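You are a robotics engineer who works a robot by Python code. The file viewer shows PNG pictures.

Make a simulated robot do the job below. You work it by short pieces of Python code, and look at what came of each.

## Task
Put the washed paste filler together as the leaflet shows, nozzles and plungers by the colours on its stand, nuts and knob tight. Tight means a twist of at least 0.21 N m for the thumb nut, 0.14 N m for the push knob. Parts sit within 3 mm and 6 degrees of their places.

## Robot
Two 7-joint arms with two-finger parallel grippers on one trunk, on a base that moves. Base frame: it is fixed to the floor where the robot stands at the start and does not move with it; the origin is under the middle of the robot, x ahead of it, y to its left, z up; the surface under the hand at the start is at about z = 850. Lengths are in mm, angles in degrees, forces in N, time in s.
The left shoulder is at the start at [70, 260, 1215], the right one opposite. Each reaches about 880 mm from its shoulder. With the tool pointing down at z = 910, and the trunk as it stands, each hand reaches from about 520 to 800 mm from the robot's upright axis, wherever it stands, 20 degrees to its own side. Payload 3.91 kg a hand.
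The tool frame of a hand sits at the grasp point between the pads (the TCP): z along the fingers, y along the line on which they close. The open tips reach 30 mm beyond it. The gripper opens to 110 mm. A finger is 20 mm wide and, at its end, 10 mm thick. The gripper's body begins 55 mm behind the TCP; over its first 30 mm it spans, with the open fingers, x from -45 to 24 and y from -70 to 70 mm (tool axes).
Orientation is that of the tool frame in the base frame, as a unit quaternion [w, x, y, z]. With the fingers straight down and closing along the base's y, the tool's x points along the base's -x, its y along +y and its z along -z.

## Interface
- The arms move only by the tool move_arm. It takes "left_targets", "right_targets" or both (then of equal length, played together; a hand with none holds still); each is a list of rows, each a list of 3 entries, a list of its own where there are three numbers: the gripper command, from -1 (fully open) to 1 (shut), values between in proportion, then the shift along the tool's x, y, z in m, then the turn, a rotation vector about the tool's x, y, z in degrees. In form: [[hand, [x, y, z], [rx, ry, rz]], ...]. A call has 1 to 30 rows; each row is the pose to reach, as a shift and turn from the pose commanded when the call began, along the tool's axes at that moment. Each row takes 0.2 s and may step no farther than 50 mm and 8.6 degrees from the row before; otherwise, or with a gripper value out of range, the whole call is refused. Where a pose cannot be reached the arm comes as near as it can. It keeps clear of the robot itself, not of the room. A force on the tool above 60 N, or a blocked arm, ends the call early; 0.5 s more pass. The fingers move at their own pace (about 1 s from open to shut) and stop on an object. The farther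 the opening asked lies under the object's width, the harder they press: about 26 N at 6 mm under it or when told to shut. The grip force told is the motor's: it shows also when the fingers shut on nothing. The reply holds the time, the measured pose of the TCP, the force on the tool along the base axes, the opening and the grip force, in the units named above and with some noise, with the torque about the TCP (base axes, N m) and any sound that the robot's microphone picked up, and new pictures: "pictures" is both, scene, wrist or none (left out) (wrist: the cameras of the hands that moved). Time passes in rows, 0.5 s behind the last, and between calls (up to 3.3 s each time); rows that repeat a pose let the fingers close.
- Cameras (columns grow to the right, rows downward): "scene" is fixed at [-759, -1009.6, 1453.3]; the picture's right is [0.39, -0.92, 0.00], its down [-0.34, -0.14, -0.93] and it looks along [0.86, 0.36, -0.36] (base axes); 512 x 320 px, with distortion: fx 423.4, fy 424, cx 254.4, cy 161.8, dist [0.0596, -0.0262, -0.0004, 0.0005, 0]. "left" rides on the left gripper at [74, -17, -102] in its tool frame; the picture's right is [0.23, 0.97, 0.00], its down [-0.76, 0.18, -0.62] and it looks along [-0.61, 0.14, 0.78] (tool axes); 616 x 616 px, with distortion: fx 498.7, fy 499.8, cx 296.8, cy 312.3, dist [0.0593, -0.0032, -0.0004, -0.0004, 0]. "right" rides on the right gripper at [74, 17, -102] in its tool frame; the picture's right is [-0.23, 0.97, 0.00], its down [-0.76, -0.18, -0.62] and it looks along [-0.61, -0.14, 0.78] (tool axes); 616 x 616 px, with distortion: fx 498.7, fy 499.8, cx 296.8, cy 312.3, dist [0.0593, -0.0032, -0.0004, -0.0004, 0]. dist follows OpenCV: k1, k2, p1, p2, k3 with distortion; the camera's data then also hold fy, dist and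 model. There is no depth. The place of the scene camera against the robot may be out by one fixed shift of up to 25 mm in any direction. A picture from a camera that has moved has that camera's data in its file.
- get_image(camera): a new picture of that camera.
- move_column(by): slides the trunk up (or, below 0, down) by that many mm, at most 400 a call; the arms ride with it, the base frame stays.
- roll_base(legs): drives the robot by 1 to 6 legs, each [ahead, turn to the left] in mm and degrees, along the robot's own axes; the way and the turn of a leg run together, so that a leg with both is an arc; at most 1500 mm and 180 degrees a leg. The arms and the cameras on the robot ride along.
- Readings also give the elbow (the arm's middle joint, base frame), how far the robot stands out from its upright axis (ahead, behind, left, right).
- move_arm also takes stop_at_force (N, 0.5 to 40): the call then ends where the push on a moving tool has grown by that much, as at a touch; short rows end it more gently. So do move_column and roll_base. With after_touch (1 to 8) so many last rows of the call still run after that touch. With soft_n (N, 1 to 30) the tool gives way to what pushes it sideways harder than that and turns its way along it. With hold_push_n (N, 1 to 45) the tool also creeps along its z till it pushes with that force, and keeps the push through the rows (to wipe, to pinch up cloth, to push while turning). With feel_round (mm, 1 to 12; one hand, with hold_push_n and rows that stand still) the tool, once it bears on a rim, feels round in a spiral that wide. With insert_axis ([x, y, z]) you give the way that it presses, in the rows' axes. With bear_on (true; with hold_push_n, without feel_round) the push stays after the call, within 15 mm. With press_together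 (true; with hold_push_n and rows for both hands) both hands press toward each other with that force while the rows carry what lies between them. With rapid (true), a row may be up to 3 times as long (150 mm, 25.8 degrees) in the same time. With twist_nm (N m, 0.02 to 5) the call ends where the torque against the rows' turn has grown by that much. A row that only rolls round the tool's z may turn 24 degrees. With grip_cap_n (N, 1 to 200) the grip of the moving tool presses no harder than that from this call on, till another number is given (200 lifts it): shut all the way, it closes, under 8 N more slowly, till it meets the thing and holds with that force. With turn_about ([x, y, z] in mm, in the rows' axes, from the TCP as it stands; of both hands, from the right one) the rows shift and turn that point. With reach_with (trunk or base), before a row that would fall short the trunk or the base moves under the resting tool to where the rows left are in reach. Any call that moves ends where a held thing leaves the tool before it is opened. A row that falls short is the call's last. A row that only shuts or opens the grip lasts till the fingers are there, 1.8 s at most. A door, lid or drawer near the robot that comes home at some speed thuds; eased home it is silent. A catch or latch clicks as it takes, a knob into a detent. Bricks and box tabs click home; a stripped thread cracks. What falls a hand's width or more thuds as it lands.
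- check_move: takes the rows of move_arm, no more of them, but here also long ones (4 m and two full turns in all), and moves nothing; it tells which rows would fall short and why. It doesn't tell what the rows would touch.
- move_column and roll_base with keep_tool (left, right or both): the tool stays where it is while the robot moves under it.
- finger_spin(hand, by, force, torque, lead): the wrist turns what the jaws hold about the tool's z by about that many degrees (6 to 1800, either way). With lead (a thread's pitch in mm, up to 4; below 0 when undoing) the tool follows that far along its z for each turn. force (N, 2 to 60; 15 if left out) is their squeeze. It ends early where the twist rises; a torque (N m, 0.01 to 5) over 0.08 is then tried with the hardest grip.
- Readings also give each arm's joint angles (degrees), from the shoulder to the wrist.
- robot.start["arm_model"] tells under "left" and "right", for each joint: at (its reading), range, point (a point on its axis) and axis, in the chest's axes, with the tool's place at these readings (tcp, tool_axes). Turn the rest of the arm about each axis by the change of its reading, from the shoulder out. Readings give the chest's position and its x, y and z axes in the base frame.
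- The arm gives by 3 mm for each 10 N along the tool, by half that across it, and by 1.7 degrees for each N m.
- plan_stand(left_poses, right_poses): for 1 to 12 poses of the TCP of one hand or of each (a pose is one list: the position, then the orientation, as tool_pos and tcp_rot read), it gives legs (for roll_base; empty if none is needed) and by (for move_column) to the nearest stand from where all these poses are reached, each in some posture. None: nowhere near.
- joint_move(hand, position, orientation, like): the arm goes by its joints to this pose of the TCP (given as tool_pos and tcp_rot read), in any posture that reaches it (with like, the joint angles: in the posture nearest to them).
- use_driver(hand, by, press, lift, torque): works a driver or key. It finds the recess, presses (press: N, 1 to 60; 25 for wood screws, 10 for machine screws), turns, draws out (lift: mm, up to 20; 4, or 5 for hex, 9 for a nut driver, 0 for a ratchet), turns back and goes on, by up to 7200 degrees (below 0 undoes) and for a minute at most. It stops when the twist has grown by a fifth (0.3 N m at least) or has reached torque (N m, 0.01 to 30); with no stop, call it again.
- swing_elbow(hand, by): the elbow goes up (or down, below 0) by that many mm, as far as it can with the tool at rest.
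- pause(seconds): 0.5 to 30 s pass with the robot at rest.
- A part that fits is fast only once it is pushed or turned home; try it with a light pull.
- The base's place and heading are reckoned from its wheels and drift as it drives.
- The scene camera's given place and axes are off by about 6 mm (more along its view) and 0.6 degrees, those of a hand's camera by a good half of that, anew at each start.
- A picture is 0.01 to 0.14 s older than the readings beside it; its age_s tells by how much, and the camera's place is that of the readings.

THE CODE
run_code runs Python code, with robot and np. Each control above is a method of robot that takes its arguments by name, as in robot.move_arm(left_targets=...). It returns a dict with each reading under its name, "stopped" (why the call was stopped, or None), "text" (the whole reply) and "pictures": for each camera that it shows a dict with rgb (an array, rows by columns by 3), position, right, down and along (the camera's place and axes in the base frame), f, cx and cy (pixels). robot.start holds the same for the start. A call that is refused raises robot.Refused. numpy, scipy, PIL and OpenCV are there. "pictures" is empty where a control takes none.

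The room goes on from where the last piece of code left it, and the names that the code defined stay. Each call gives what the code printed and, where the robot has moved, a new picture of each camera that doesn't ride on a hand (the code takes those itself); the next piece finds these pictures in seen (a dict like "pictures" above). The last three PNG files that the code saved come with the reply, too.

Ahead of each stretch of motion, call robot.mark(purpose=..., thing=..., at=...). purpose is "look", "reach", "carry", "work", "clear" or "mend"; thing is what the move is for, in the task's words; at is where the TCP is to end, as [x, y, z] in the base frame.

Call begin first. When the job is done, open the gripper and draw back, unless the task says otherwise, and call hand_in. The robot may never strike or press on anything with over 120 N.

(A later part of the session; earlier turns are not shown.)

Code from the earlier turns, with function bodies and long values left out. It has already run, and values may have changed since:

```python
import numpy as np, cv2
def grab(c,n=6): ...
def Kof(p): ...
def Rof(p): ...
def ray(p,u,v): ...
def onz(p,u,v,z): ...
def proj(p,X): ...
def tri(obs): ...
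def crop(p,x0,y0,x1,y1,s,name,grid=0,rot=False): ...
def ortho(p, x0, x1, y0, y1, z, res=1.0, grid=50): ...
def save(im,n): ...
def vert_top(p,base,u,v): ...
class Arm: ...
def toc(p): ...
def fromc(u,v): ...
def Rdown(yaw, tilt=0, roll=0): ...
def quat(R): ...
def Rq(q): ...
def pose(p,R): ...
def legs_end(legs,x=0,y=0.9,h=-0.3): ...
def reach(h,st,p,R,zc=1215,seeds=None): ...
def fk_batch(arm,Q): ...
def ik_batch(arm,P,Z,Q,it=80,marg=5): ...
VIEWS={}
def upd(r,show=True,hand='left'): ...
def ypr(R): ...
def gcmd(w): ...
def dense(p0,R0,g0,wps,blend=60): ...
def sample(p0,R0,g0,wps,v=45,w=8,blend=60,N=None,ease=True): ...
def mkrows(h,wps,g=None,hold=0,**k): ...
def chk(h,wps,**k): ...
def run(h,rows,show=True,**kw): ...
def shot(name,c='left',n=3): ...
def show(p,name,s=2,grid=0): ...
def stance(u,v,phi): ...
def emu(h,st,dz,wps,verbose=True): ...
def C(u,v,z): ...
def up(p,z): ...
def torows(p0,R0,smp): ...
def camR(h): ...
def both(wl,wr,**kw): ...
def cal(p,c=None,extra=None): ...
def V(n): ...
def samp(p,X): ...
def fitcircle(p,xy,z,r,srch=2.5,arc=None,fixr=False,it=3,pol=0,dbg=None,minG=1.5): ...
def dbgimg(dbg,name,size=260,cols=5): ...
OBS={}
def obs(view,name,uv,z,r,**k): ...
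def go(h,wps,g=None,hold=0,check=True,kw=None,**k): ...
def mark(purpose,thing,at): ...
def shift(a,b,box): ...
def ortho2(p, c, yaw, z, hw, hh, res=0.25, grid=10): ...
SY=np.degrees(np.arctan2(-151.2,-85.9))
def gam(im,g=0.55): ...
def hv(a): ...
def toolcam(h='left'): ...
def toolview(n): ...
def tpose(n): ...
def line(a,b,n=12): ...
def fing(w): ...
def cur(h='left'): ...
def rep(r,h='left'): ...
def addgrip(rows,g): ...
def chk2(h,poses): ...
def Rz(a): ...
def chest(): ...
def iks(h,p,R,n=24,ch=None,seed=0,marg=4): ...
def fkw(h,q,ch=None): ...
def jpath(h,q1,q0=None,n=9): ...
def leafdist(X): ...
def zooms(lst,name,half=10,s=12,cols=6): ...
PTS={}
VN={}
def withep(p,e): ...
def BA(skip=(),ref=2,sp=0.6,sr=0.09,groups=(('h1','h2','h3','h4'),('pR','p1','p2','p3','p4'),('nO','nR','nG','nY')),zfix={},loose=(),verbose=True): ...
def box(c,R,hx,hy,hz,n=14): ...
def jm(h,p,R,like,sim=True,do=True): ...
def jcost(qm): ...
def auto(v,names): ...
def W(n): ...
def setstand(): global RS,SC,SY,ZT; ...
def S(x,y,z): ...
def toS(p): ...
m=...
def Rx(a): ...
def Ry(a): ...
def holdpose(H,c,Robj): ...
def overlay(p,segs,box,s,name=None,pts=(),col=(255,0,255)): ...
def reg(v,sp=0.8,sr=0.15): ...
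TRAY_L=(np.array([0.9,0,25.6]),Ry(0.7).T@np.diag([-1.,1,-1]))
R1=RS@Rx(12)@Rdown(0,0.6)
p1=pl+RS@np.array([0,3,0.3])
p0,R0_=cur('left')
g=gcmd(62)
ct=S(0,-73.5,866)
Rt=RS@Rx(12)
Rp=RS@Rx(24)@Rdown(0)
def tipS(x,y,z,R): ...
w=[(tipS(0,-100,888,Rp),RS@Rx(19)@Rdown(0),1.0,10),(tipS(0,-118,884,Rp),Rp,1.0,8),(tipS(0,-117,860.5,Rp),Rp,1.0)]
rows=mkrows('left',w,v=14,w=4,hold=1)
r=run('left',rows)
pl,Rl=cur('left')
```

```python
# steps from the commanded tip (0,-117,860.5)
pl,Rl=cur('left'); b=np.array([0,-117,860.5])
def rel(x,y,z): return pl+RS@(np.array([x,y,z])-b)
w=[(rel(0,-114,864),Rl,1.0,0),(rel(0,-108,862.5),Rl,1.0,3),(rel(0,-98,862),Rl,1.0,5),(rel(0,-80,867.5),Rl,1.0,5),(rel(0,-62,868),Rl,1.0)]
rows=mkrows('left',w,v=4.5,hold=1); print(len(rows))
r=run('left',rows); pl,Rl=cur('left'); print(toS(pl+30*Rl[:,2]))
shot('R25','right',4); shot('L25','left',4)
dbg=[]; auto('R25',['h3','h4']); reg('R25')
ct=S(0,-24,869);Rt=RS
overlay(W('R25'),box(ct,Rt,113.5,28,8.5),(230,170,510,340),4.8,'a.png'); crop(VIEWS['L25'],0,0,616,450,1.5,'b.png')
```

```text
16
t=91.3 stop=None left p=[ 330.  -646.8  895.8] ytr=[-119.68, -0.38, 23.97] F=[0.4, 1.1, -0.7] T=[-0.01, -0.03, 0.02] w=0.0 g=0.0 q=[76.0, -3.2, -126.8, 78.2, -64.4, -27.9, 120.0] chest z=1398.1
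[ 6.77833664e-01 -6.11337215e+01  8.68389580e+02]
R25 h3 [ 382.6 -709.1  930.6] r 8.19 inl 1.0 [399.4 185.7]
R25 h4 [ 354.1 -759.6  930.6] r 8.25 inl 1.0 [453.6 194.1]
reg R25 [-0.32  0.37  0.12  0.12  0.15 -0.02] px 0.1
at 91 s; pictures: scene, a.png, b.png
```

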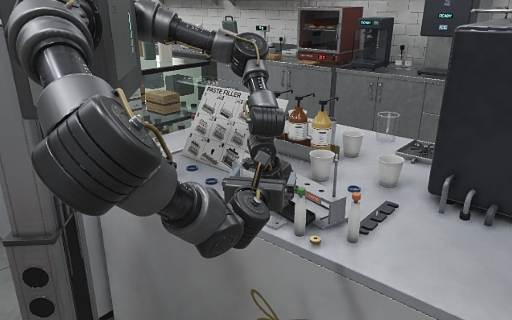

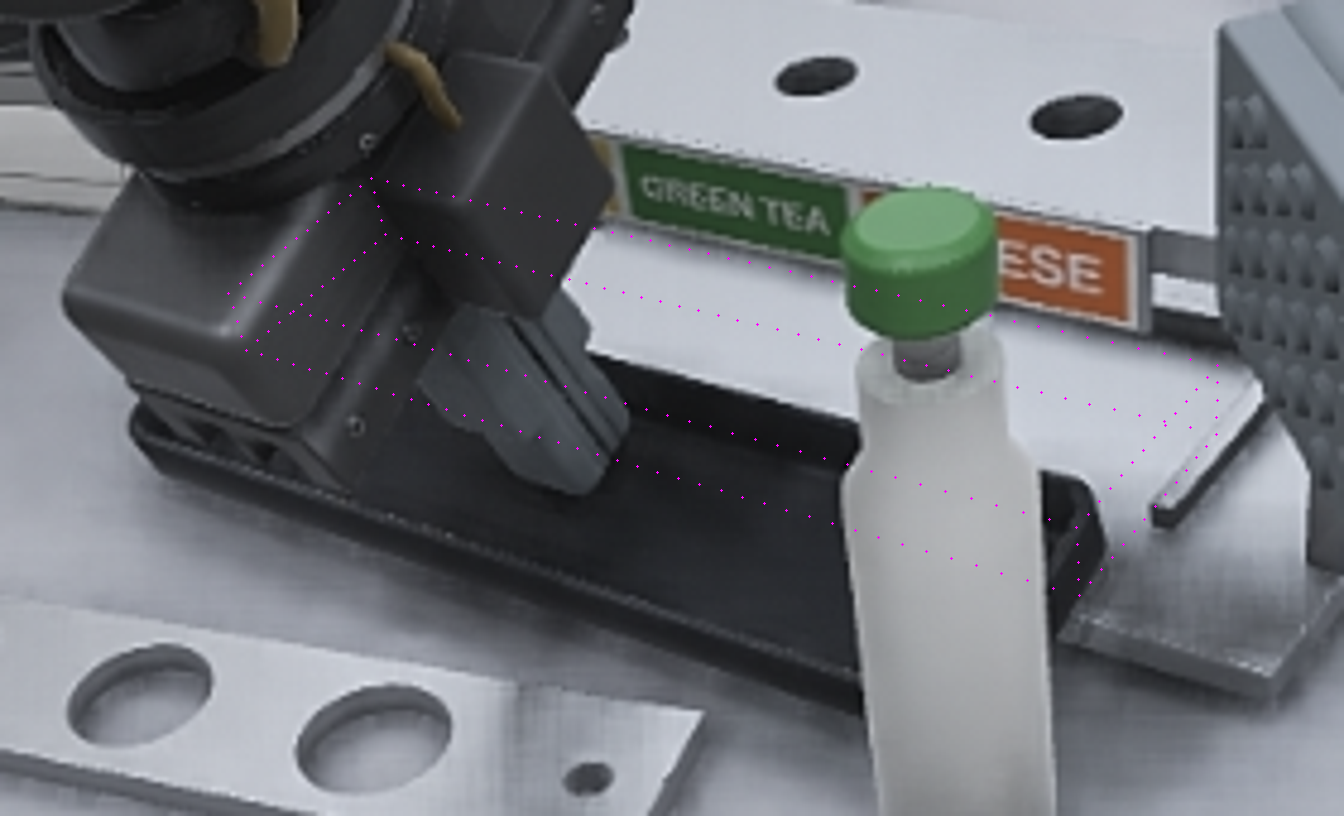

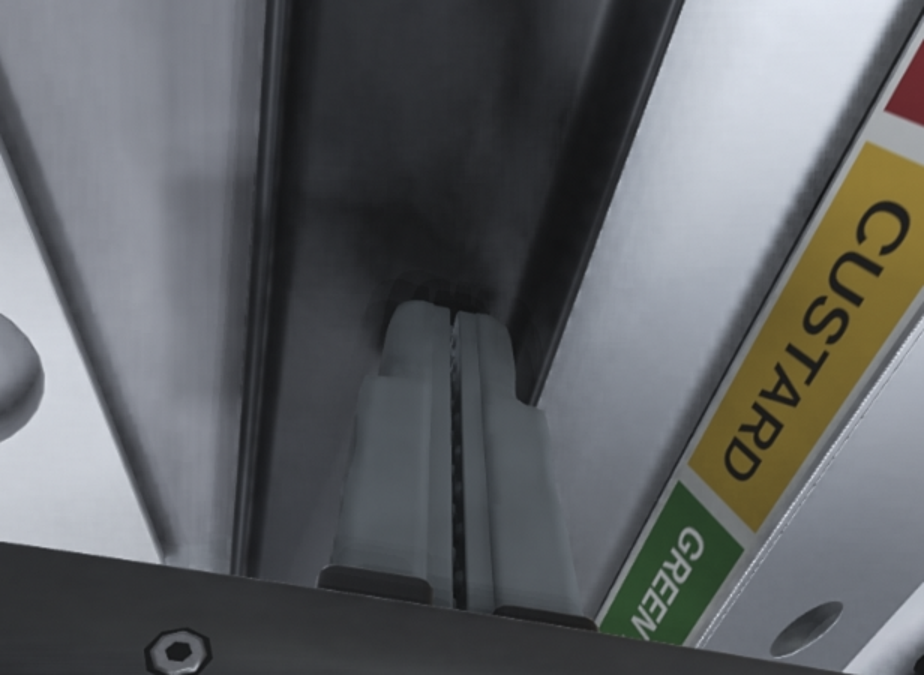

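```python
w=[(tipS(0.3,-50,867.6,Rp),Rp,1.0,3),(tipS(0,-33,867.6,Rp),Rp,1.0)]
r=go('left',w,v=5,hold=2,kw=dict(stop_at_force=3.5)); pl,Rl=cur('left'); print(toS(pl+30*Rl[:,2]),r.get('left_mean force'))
shot('R26','right',4); shot('L26','left',4)
dbg=[]; auto('R26',['h3','h4']); reg('R26')
ct=S(0,-48,869);Rt=RS
overlay(W('R26'),box(ct,Rt,113.5,28,8.5),(230,170,510,340),4.8,'a.png'); overlay(V('L26'),box(ct,Rt,113.5,28,8.5),(0,0,616,450),1.5,'b.png')
```

```text
t=92.7 stop=stopped in row 4 (left hand): the force on the tool changed by as much as was asked; the commanded pose now lies on the row's line, as far along as the tool got left p=[ 335.3 -649.3  895.9] ytr=[-119.66, 0.3, 24.07] F=[-1.3, 0.7, 0.3] T=[0.02, 0.04, 0.0] w=0.0 g=0.3 q=[74.9, -1.8, -125.3, 77.1, -63.7, -29.4, 117.3] chest z=1402.8
   >> ["stopped in row 4 (left hand): the force on the tool changed by as much as was asked; the commanded pose now lies on the row's line, as far along as the tool got"]
[ 5.46713989e-01 -5.52136786e+01  8.68537266e+02] None
R26 h3 [ 382.6 -709.   930.6] r 8.2 inl 0.98 [399.6 185.4]
R26 h4 [ 353.9 -759.4  930.6] r 8.33 inl 1.0 [453.6 194. ]
reg R26 [-0.29  0.34  0.06  0.12  0.13 -0.  ] px 0.14
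at 93 s; pictures: scene, a.png, b.png
```

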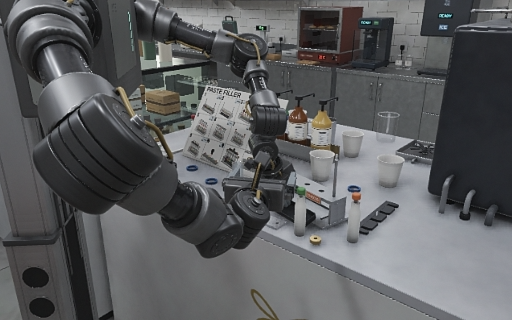

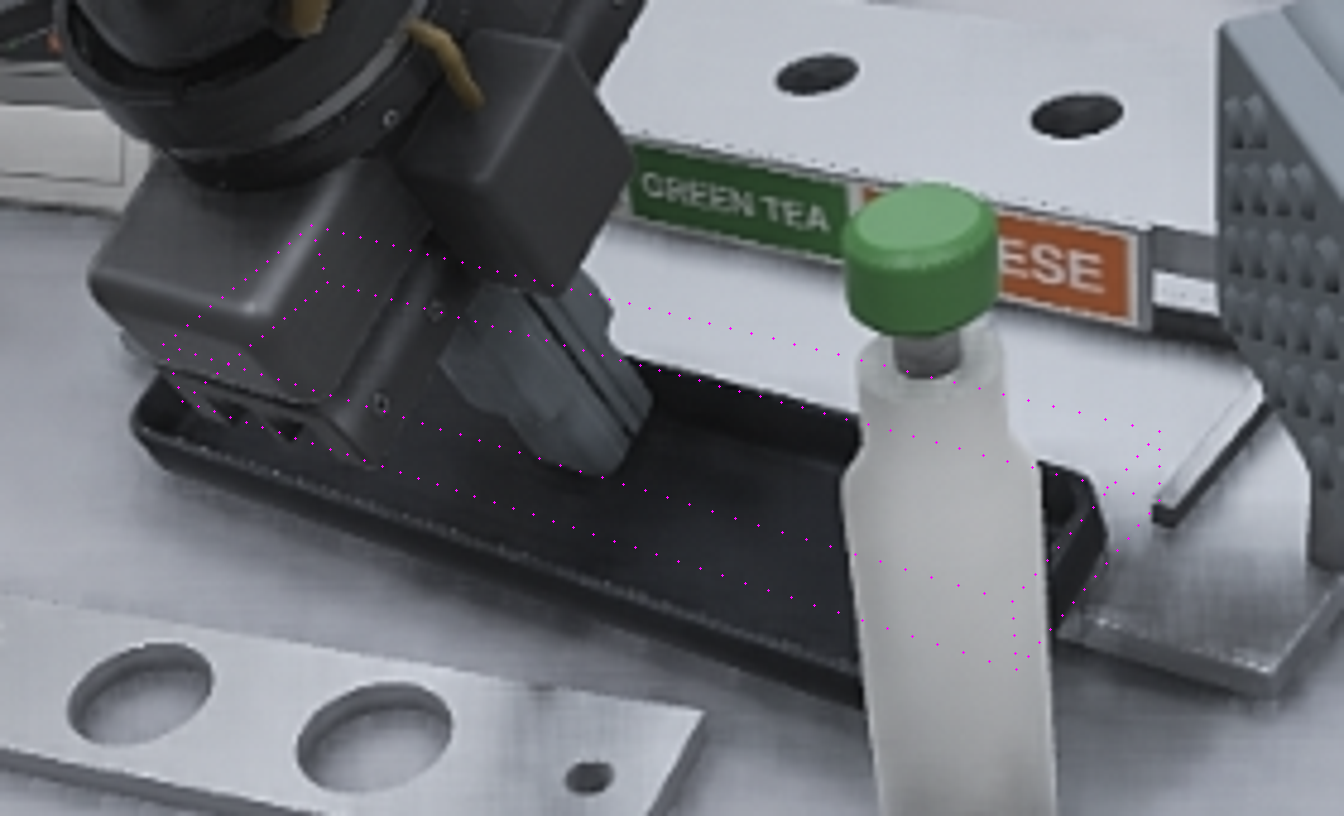

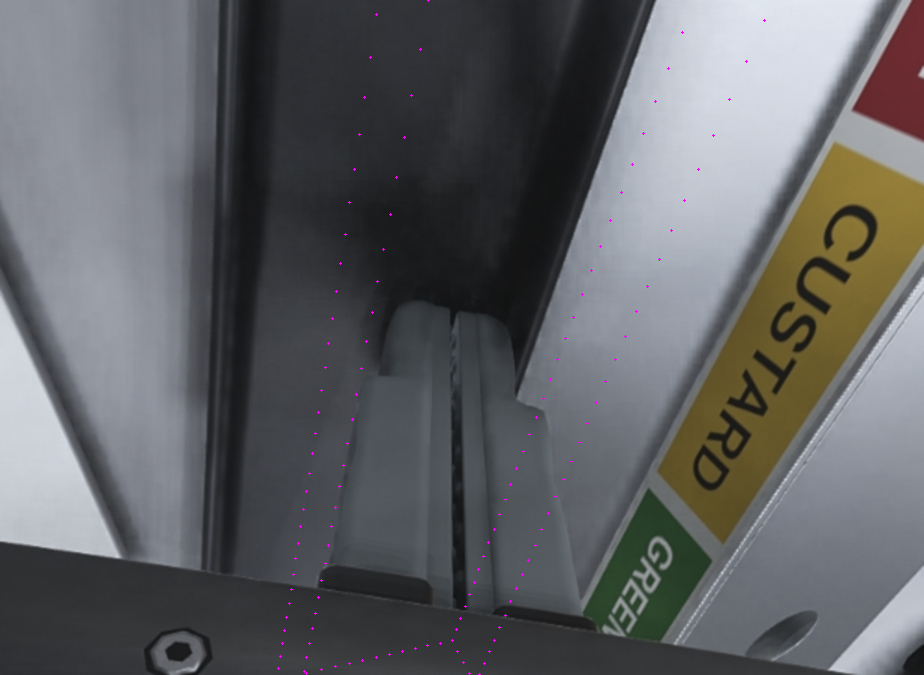

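```python
pl,Rl=cur('left')
def d(x,y,z): return pl+RS@np.array([x,y,z])
w=[(d(0,0.5,2.5),Rl,1.0,1),(d(0,12,7.5),Rl,1.0)]
r=go('left',w,v=3,hold=2,kw=dict(stop_at_force=6)); pl,Rl=cur('left'); print(toS(pl+30*Rl[:,2]),r.get('left_mean force'))
shot('R27','right',4); shot('L27','left',4)
dbg=[]; auto('R27',['h3','h4']); reg('R27')
ct=S(0,-58,869);Rt=RS
overlay(W('R27'),box(ct,Rt,113.5,28,8.5),(230,170,510,340),4.8,'a.png'); overlay(V('L27'),box(ct,Rt,113.5,28,8.5),(0,0,616,450),1.5,'b.png')
```

```text
t=94.6 stop=None left p=[ 347.1 -654.6  903.5] ytr=[-119.33, 0.33, 24.0] F=[-0.3, 0.2, -1.3] T=[0.02, 0.02, 0.0] w=0.0 g=0.0 q=[75.9, -0.7, -124.8, 77.2, -63.8, -28.7, 116.5] chest z=1402.8
[-7.54512486e-01 -4.24487402e+01  8.76143429e+02] [0.67, -0.25, -0.19]
R27 h3 [ 382.8 -708.8  930.6] r 8.21 inl 1.0 [399.2 185.6]
R27 h4 [ 354.  -759.   930.6] r 8.13 inl 0.99 [452.9 194.2]
reg R27 [-0.23  0.35 -0.01  0.13  0.1   0.01] px 0.27
at 95 s; pictures: scene, a.png, b.png
```

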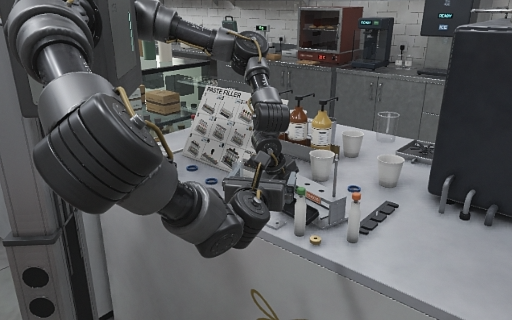

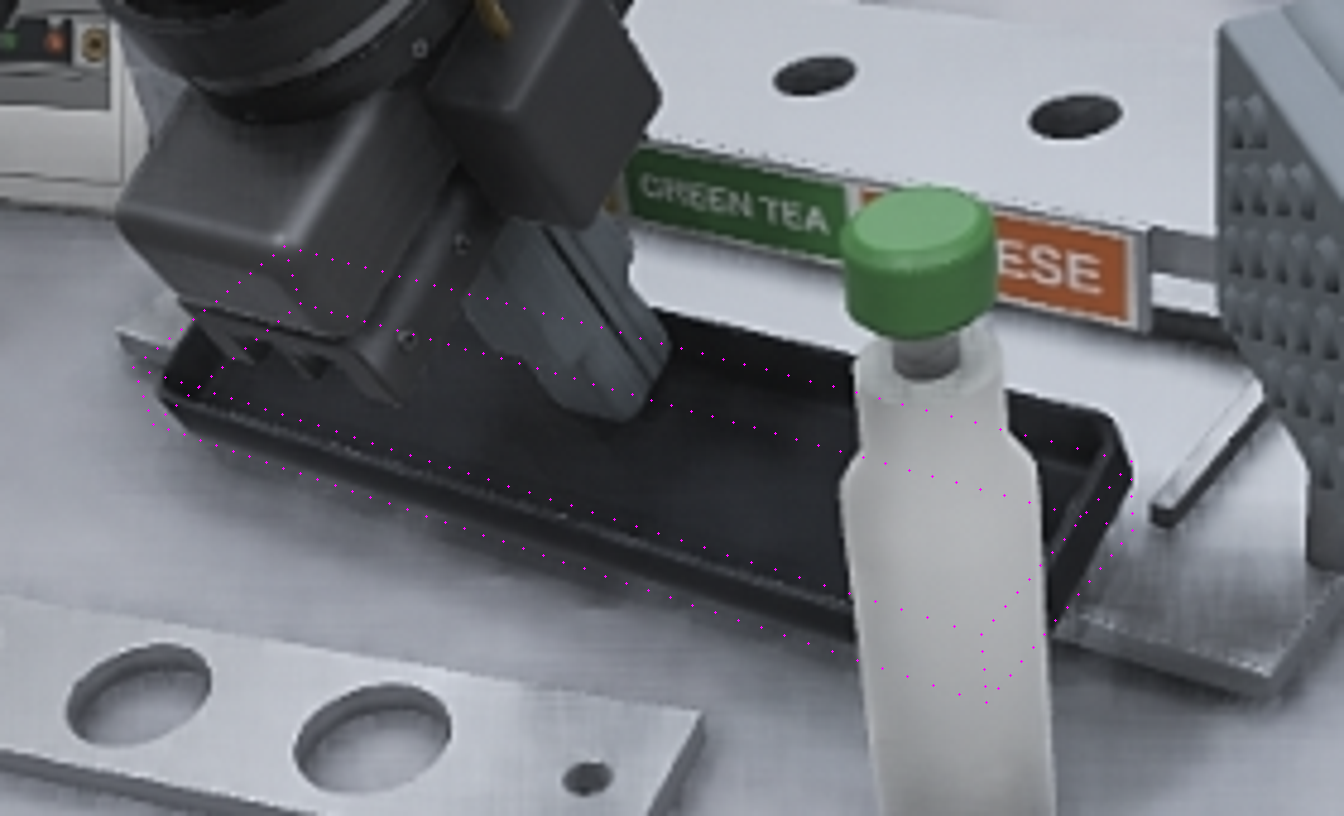

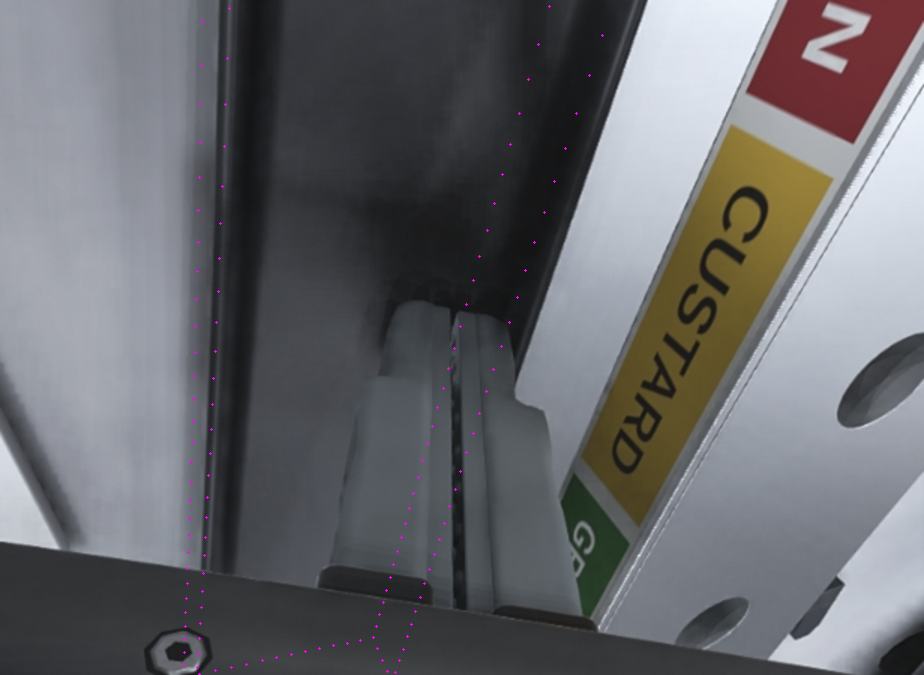

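```python
pl,Rl=cur('left')
w=[(d(0.3,4,-1.5),Rl,1.0,2),(d(0.6,9.5,-7.5),Rl,1.0)]
r=go('left',w,v=3.5,hold=2,kw=dict(stop_at_force=6)); pl,Rl=cur('left'); print(toS(pl+30*Rl[:,2]),r.get('left_mean force'))
shot('R28','right',4); shot('L28','left',4)
dbg=[]; auto('R28',['h3','h4']); reg('R28')
ct=S(0,-49,869);Rt=RS
overlay(W('R28'),box(ct,Rt,113.5,28,8.5),(230,170,510,340),4.8,'a.png'); overlay(V('L28'),box(ct,Rt,113.5,28,8.5),(0,0,616,450),1.5,'b.png')
```

```text
t=96.7 stop=stopped in row 8 (left hand): the force on the tool changed by as much as was asked; the commanded pose now lies on the row's line, as far along as the tool got left p=[ 353.9 -659.4  897.1] ytr=[-119.27, 0.31, 24.05] F=[0.5, -0.2, 0.6] T=[0.0, 0.0, -0.01] w=0.0 g=0.1 q=[75.3, -0.5, -125.1, 74.6, -62.0, -28.0, 113.8] chest z=1402.8
   >> ["stopped in row 8 (left hand): the force on the tool changed by as much as was asked; the commanded pose now lies on the row's line, as far along as the tool got"]
[ 5.46891346e-02 -3.40354162e+01  8.69699247e+02] [-0.96, 0.81, 4.51]
R28 h3 [ 382.8 -708.7  930.6] r 8.17 inl 1.0 [399.4 185.6]
R28 h4 [ 354.1 -759.   930.6] r 8.28 inl 1.0 [453.4 194.2]
reg R28 [-0.23  0.36  0.05  0.13  0.1  -0.01] px 0.14
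at 97 s; pictures: scene, a.png, b.png
```

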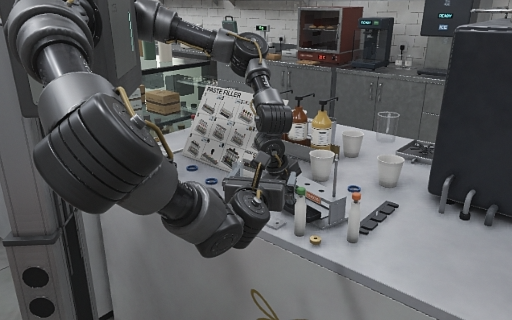

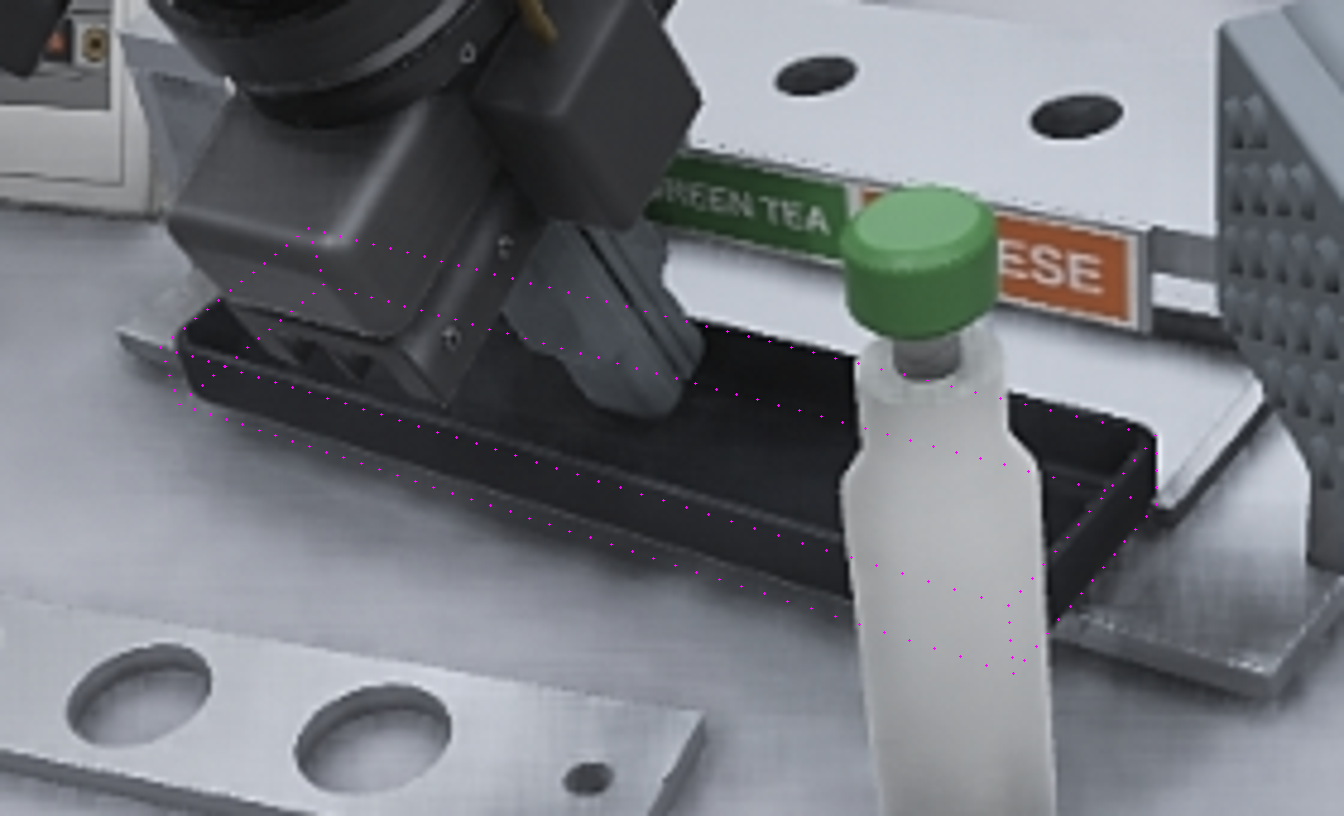

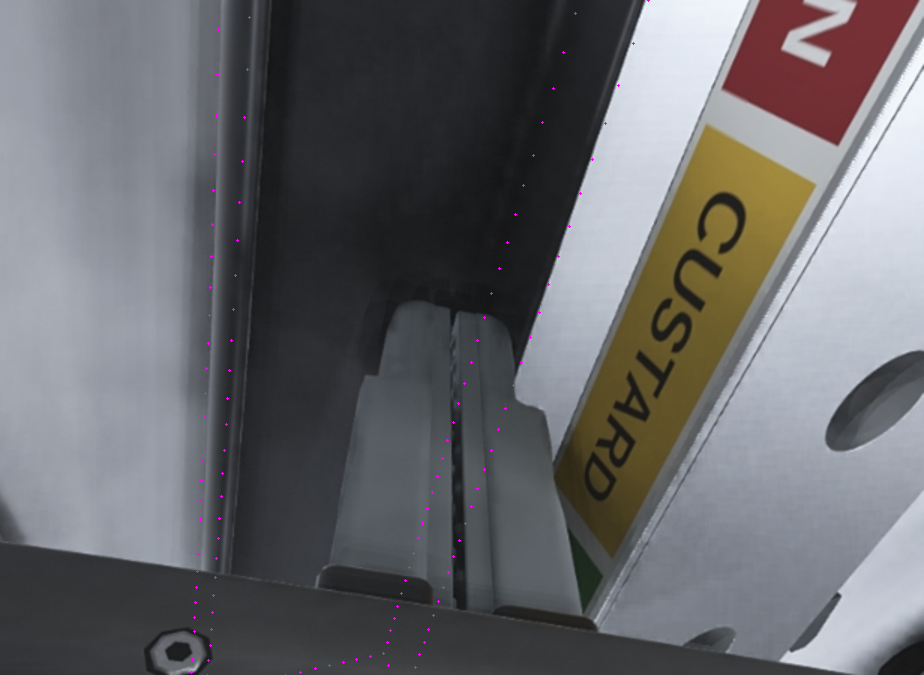

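```python
w=[(tipS(0,-46,890,Rp),Rp,1.0,8),(tipS(0,-92,890,Rp),Rp,1.0,8),(tipS(0,-92,868,Rp),Rp,1.0,4),(tipS(0,-86,867.5,Rp),Rp,1.0)]
mark('work','drip tray',tipS(0,-37,867.5,Rp))
r=go('left',w,v=14); pl,Rl=cur('left'); print(toS(pl+30*Rl[:,2]))
r=go('left',[(tipS(0,-37.5,867.8,Rp),Rp,1.0)],v=5,hold=2,kw=dict(stop_at_force=4)); pl,Rl=cur('left'); print(toS(pl+30*Rl[:,2]),r.get('left_mean force'))
shot('R29','right',4); shot('L29','left',4)
dbg=[]; auto('R29',['h3','h4']); reg('R29')
ct=S(0,0,869);Rt=RS
overlay(W('R29'),box(ct,Rt,113.5,28,8.5),(230,170,510,340),4.8,'a.png'); overlay(V('L29'),box(ct,Rt,113.5,28,8.5)+m,(0,0,616,450),1.5,'b.png')
```

```text
t=98.8 stop=None left p=[ 308.9 -634.8  895.8] ytr=[-119.43, 0.14, 23.92] F=[0.3, 0.6, -0.6] T=[0.0, 0.06, 0.01] w=0.0 g=0.1 q=[73.9, -3.9, -124.4, 79.6, -67.5, -31.0, 122.7] chest z=1401.7
[ 7.59543583e-01 -8.54144906e+01  8.68356033e+02]
t=101.8 stop=None left p=[ 351.7 -657.4  893.4] ytr=[-119.51, 0.14, 23.85] F=[-0.8, -0.8, 0.8] T=[-0.01, 0.01, 0.01] w=0.0 g=0.0 q=[74.8, -0.5, -124.8, 74.7, -62.4, -28.3, 113.7] chest z=1401.7
[-6.97423125e-01 -3.70719576e+01  8.65986555e+02] [0.22, 0.25, 0.22]
R29 h3 [ 382.7 -709.   930.6] r 8.21 inl 1.0 [399.3 185.6]
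R29 h4 [ 354.2 -759.5  930.6] r 8.26 inl 1.0 [453.4 194. ]
reg R29 [-0.3   0.37  0.12  0.12  0.13 -0.02] px 0.1
at 102 s; pictures: scene, a.png, b.png
```

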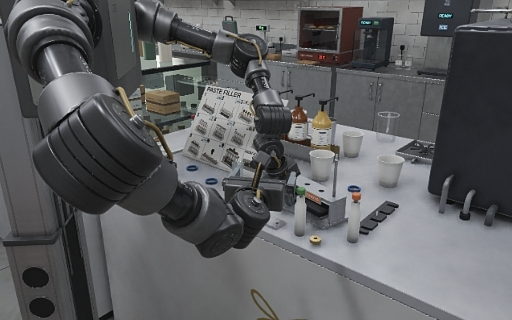

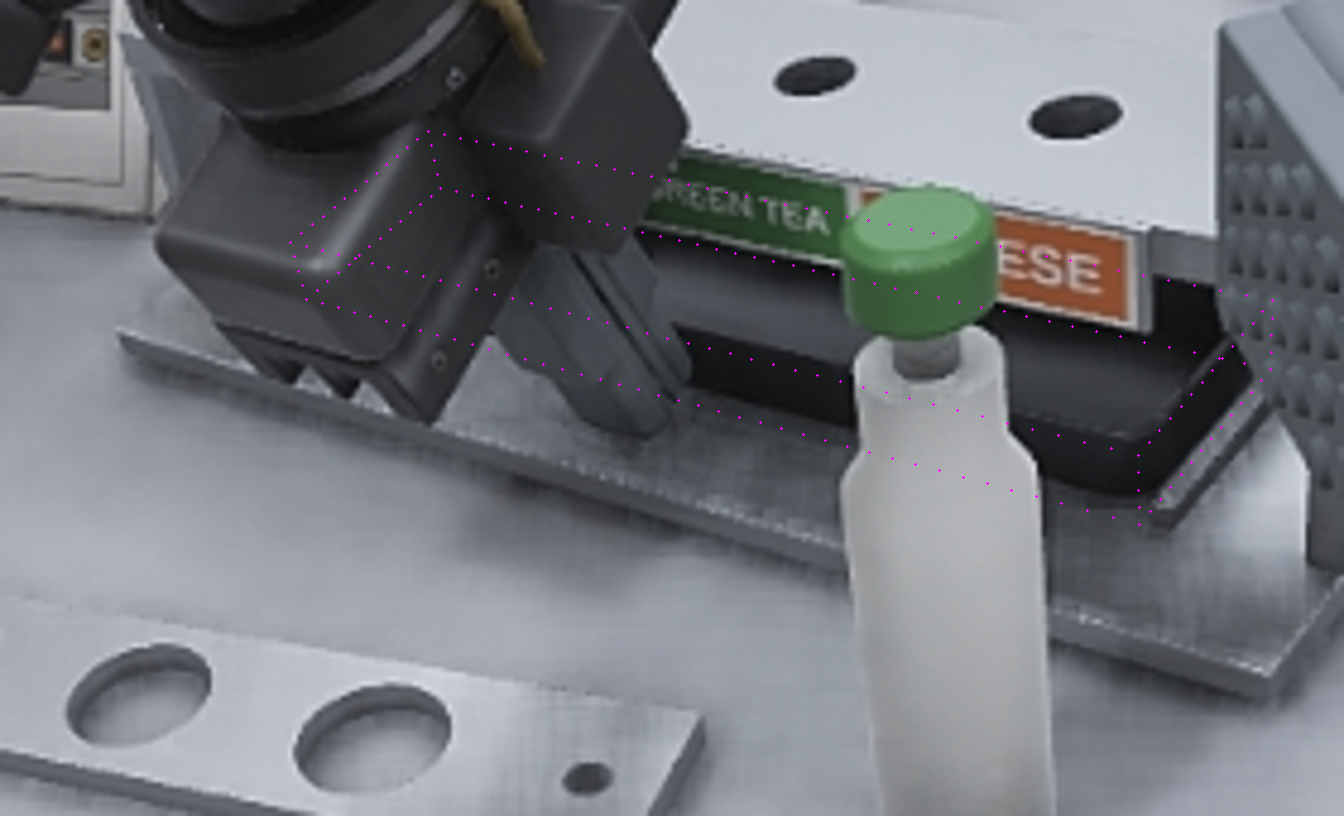

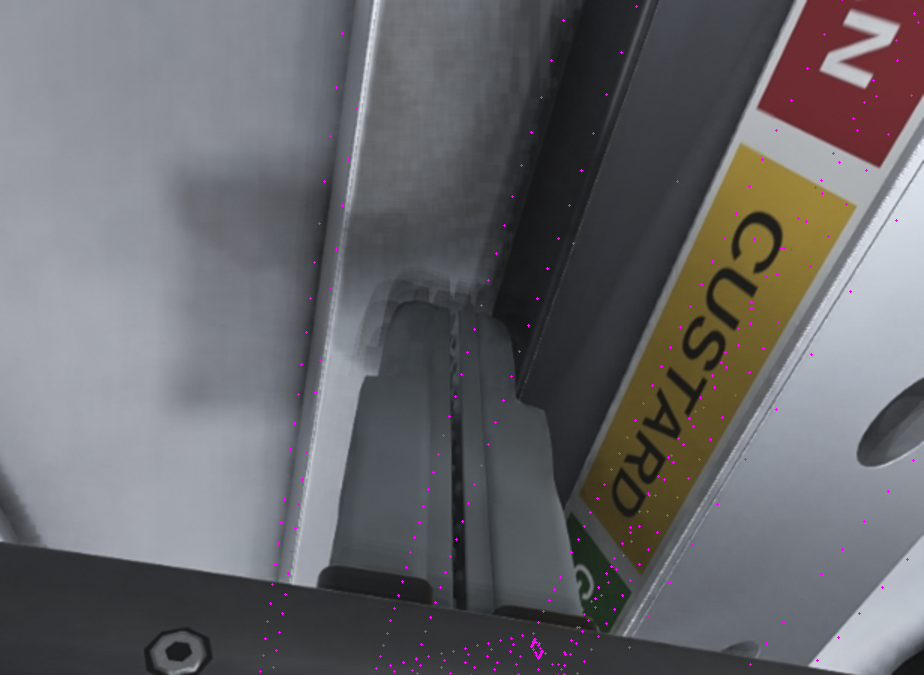

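```python
dbg=[]
o=obs('L29','h2',PTS['h2'],ZT,8.4,srch=3); o=obs('L29','h3',PTS['h3'],ZT,8.4,srch=4); reg('L29',sp=1.2)
a=gam(ortho2(W('L29'),S(-40,-30,0)[:2],SY,878.5,45,40,0.125,5),0.7); b=gam(ortho2(W('R29'),S(85,-30,0)[:2],SY,878.5,45,40,0.125,5),0.7)
c_=gam(ortho2(W('L29'),S(-40,-30,0)[:2],SY,861,45,40,0.125,5),0.7); d_=gam(ortho2(W('R29'),S(85,-30,0)[:2],SY,861,45,40,0.125,5),0.7)
save(np.vstack([np.hstack([a,b]),np.hstack([c_,d_])]),'a.png')
save(np.vstack([ortho2(W('R4'),S(0,0,0)[:2],SY,861,160,70,0.25),ortho2(W('L13'),S(0,0,0)[:2],SY,865.5,160,70,0.25)]),'b.png')
```

```text
L29 h2 [ 407.4 -655.   930.6] r 8.16 inl 0.57 [606.6 279.6]
L29 h3 [ 377.7 -706.7  930.6] r 10.51 inl 0.26 [473.5 452.4]
reg L29 [ 3.2   0.58  4.77  0.05 -0.08  0.08] px 0.12
at 102 s; pictures: a.png, b.png
```

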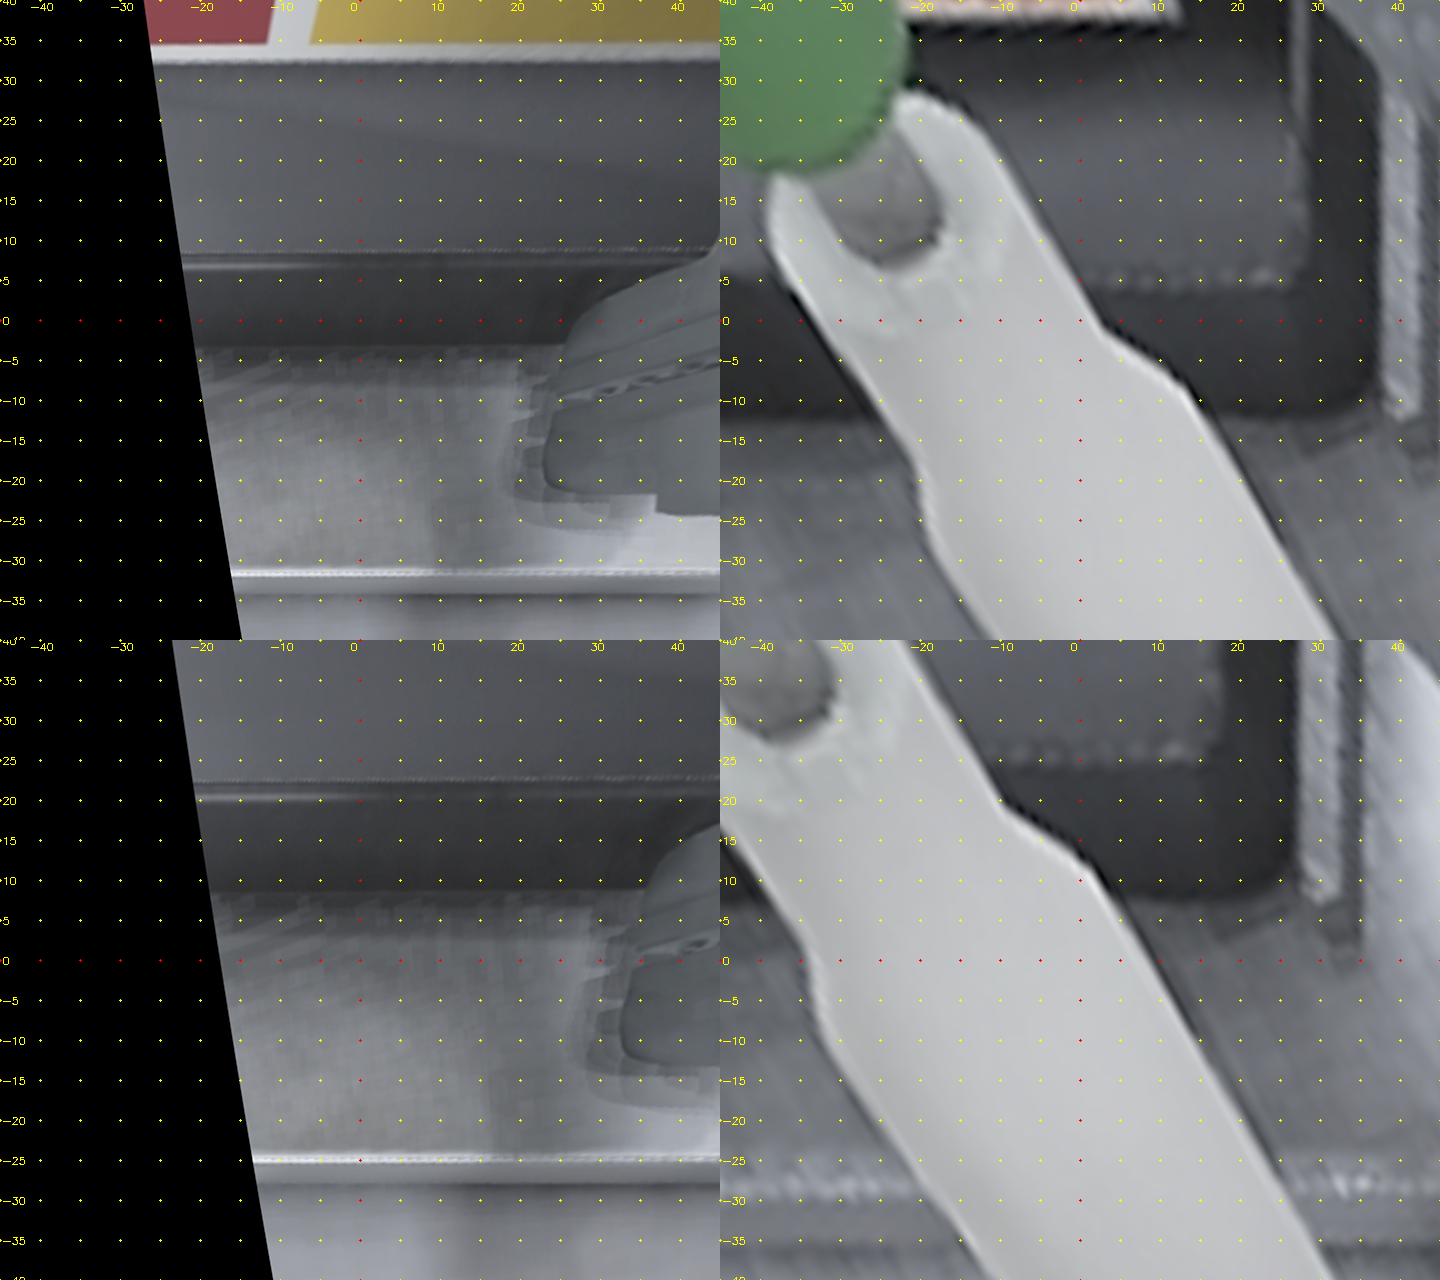

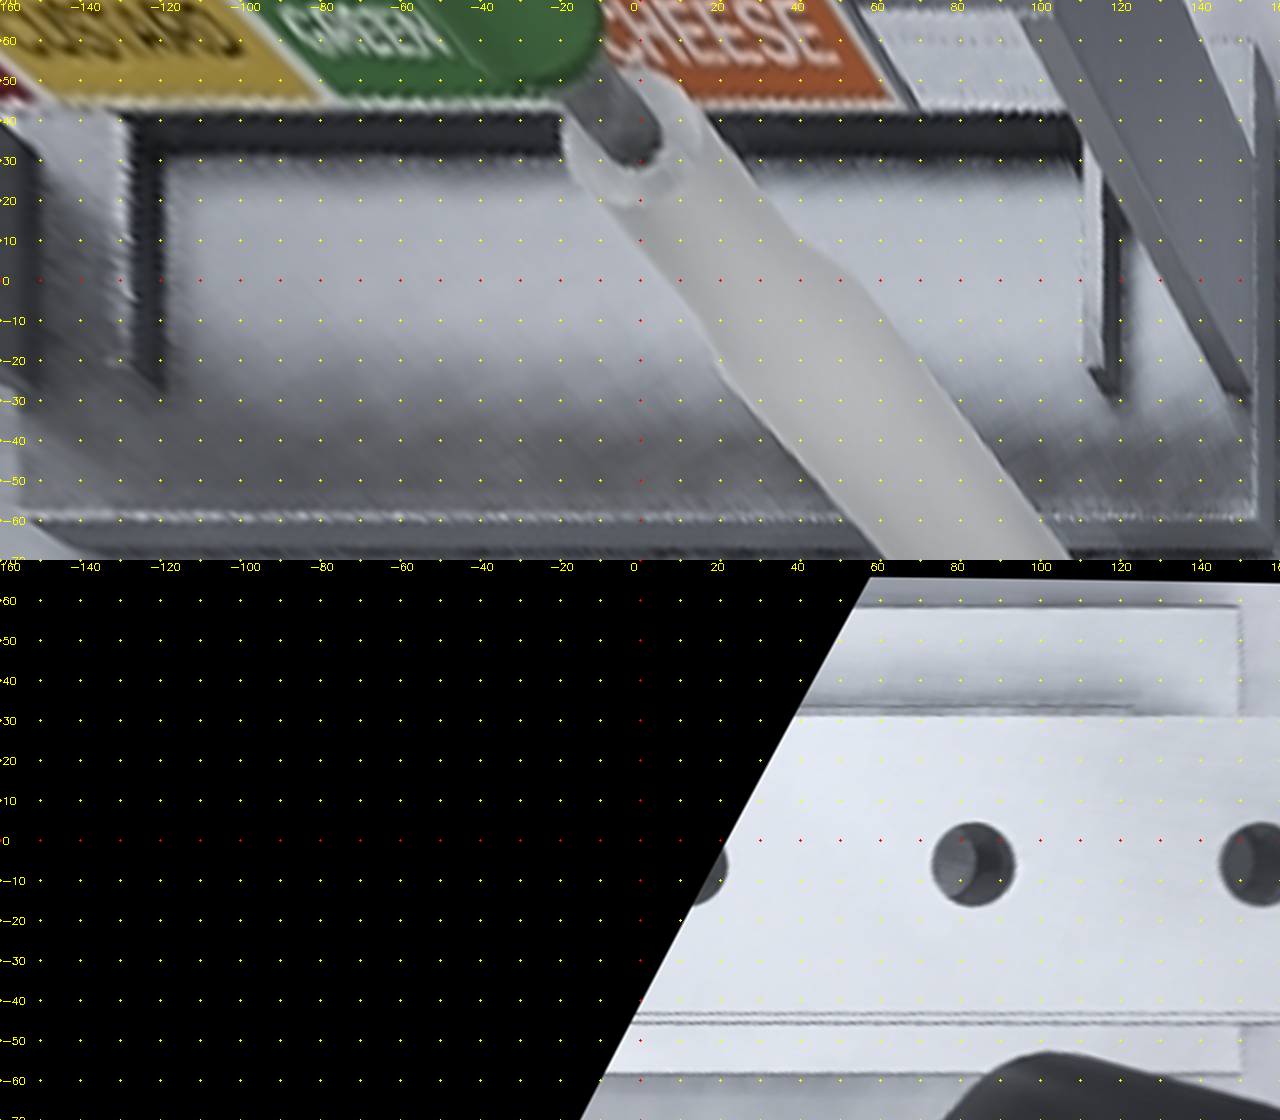

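```python
del OBS[('L29','h2')],OBS[('L29','h3')]; VN.pop('L29')
nR=PTS['nR']; Rn=Rdown(265)
w=[(tipS(0,-80,885,Rp),Rp,1.0,25),(S(-50,-110,1020),Rdown(243,0,8),gcmd(30)),(C(-280,140,1040),Rdown(248),gcmd(52),100),(C(-70,195,1015),Rdown(255),gcmd(52),100),(up(nR,990),Rn,gcmd(52))]
print(chk2('left',[x[:2] for x in w]+[(up(nR,937),Rn),(up(nR,1010),Rn),(C(-70,195,1030),Rdown(260)),(S(-110,-75,1060),Rdown(260)),(S(-87,0,1030),Rdown(260)),(S(-87,0,974),Rdown(260))]))
mark('reach','red nozzle',up(nR,937))
r=go('left',w,hold=2,kw=dict(grip_cap_n=200))
show(shot('L30','left',6),'a.png'); shot('R30','right',6)
crop(VIEWS['R30'],240,130,520,330,4.8,'b.png')
```

```text
every row is in reach
t=106.3 stop=None left p=[527.1 -12.  992.7] ytr=[-95.21, -0.03, 0.28] F=[0.3, -0.7, 0.0] T=[0.02, -0.01, 0.0] w=52.1 g=0.2 q=[82.0, 125.8, -128.9, 125.7, -48.2, -20.7, 47.5] chest z=1402.1
at 106 s; pictures: scene, a.png, b.png
```

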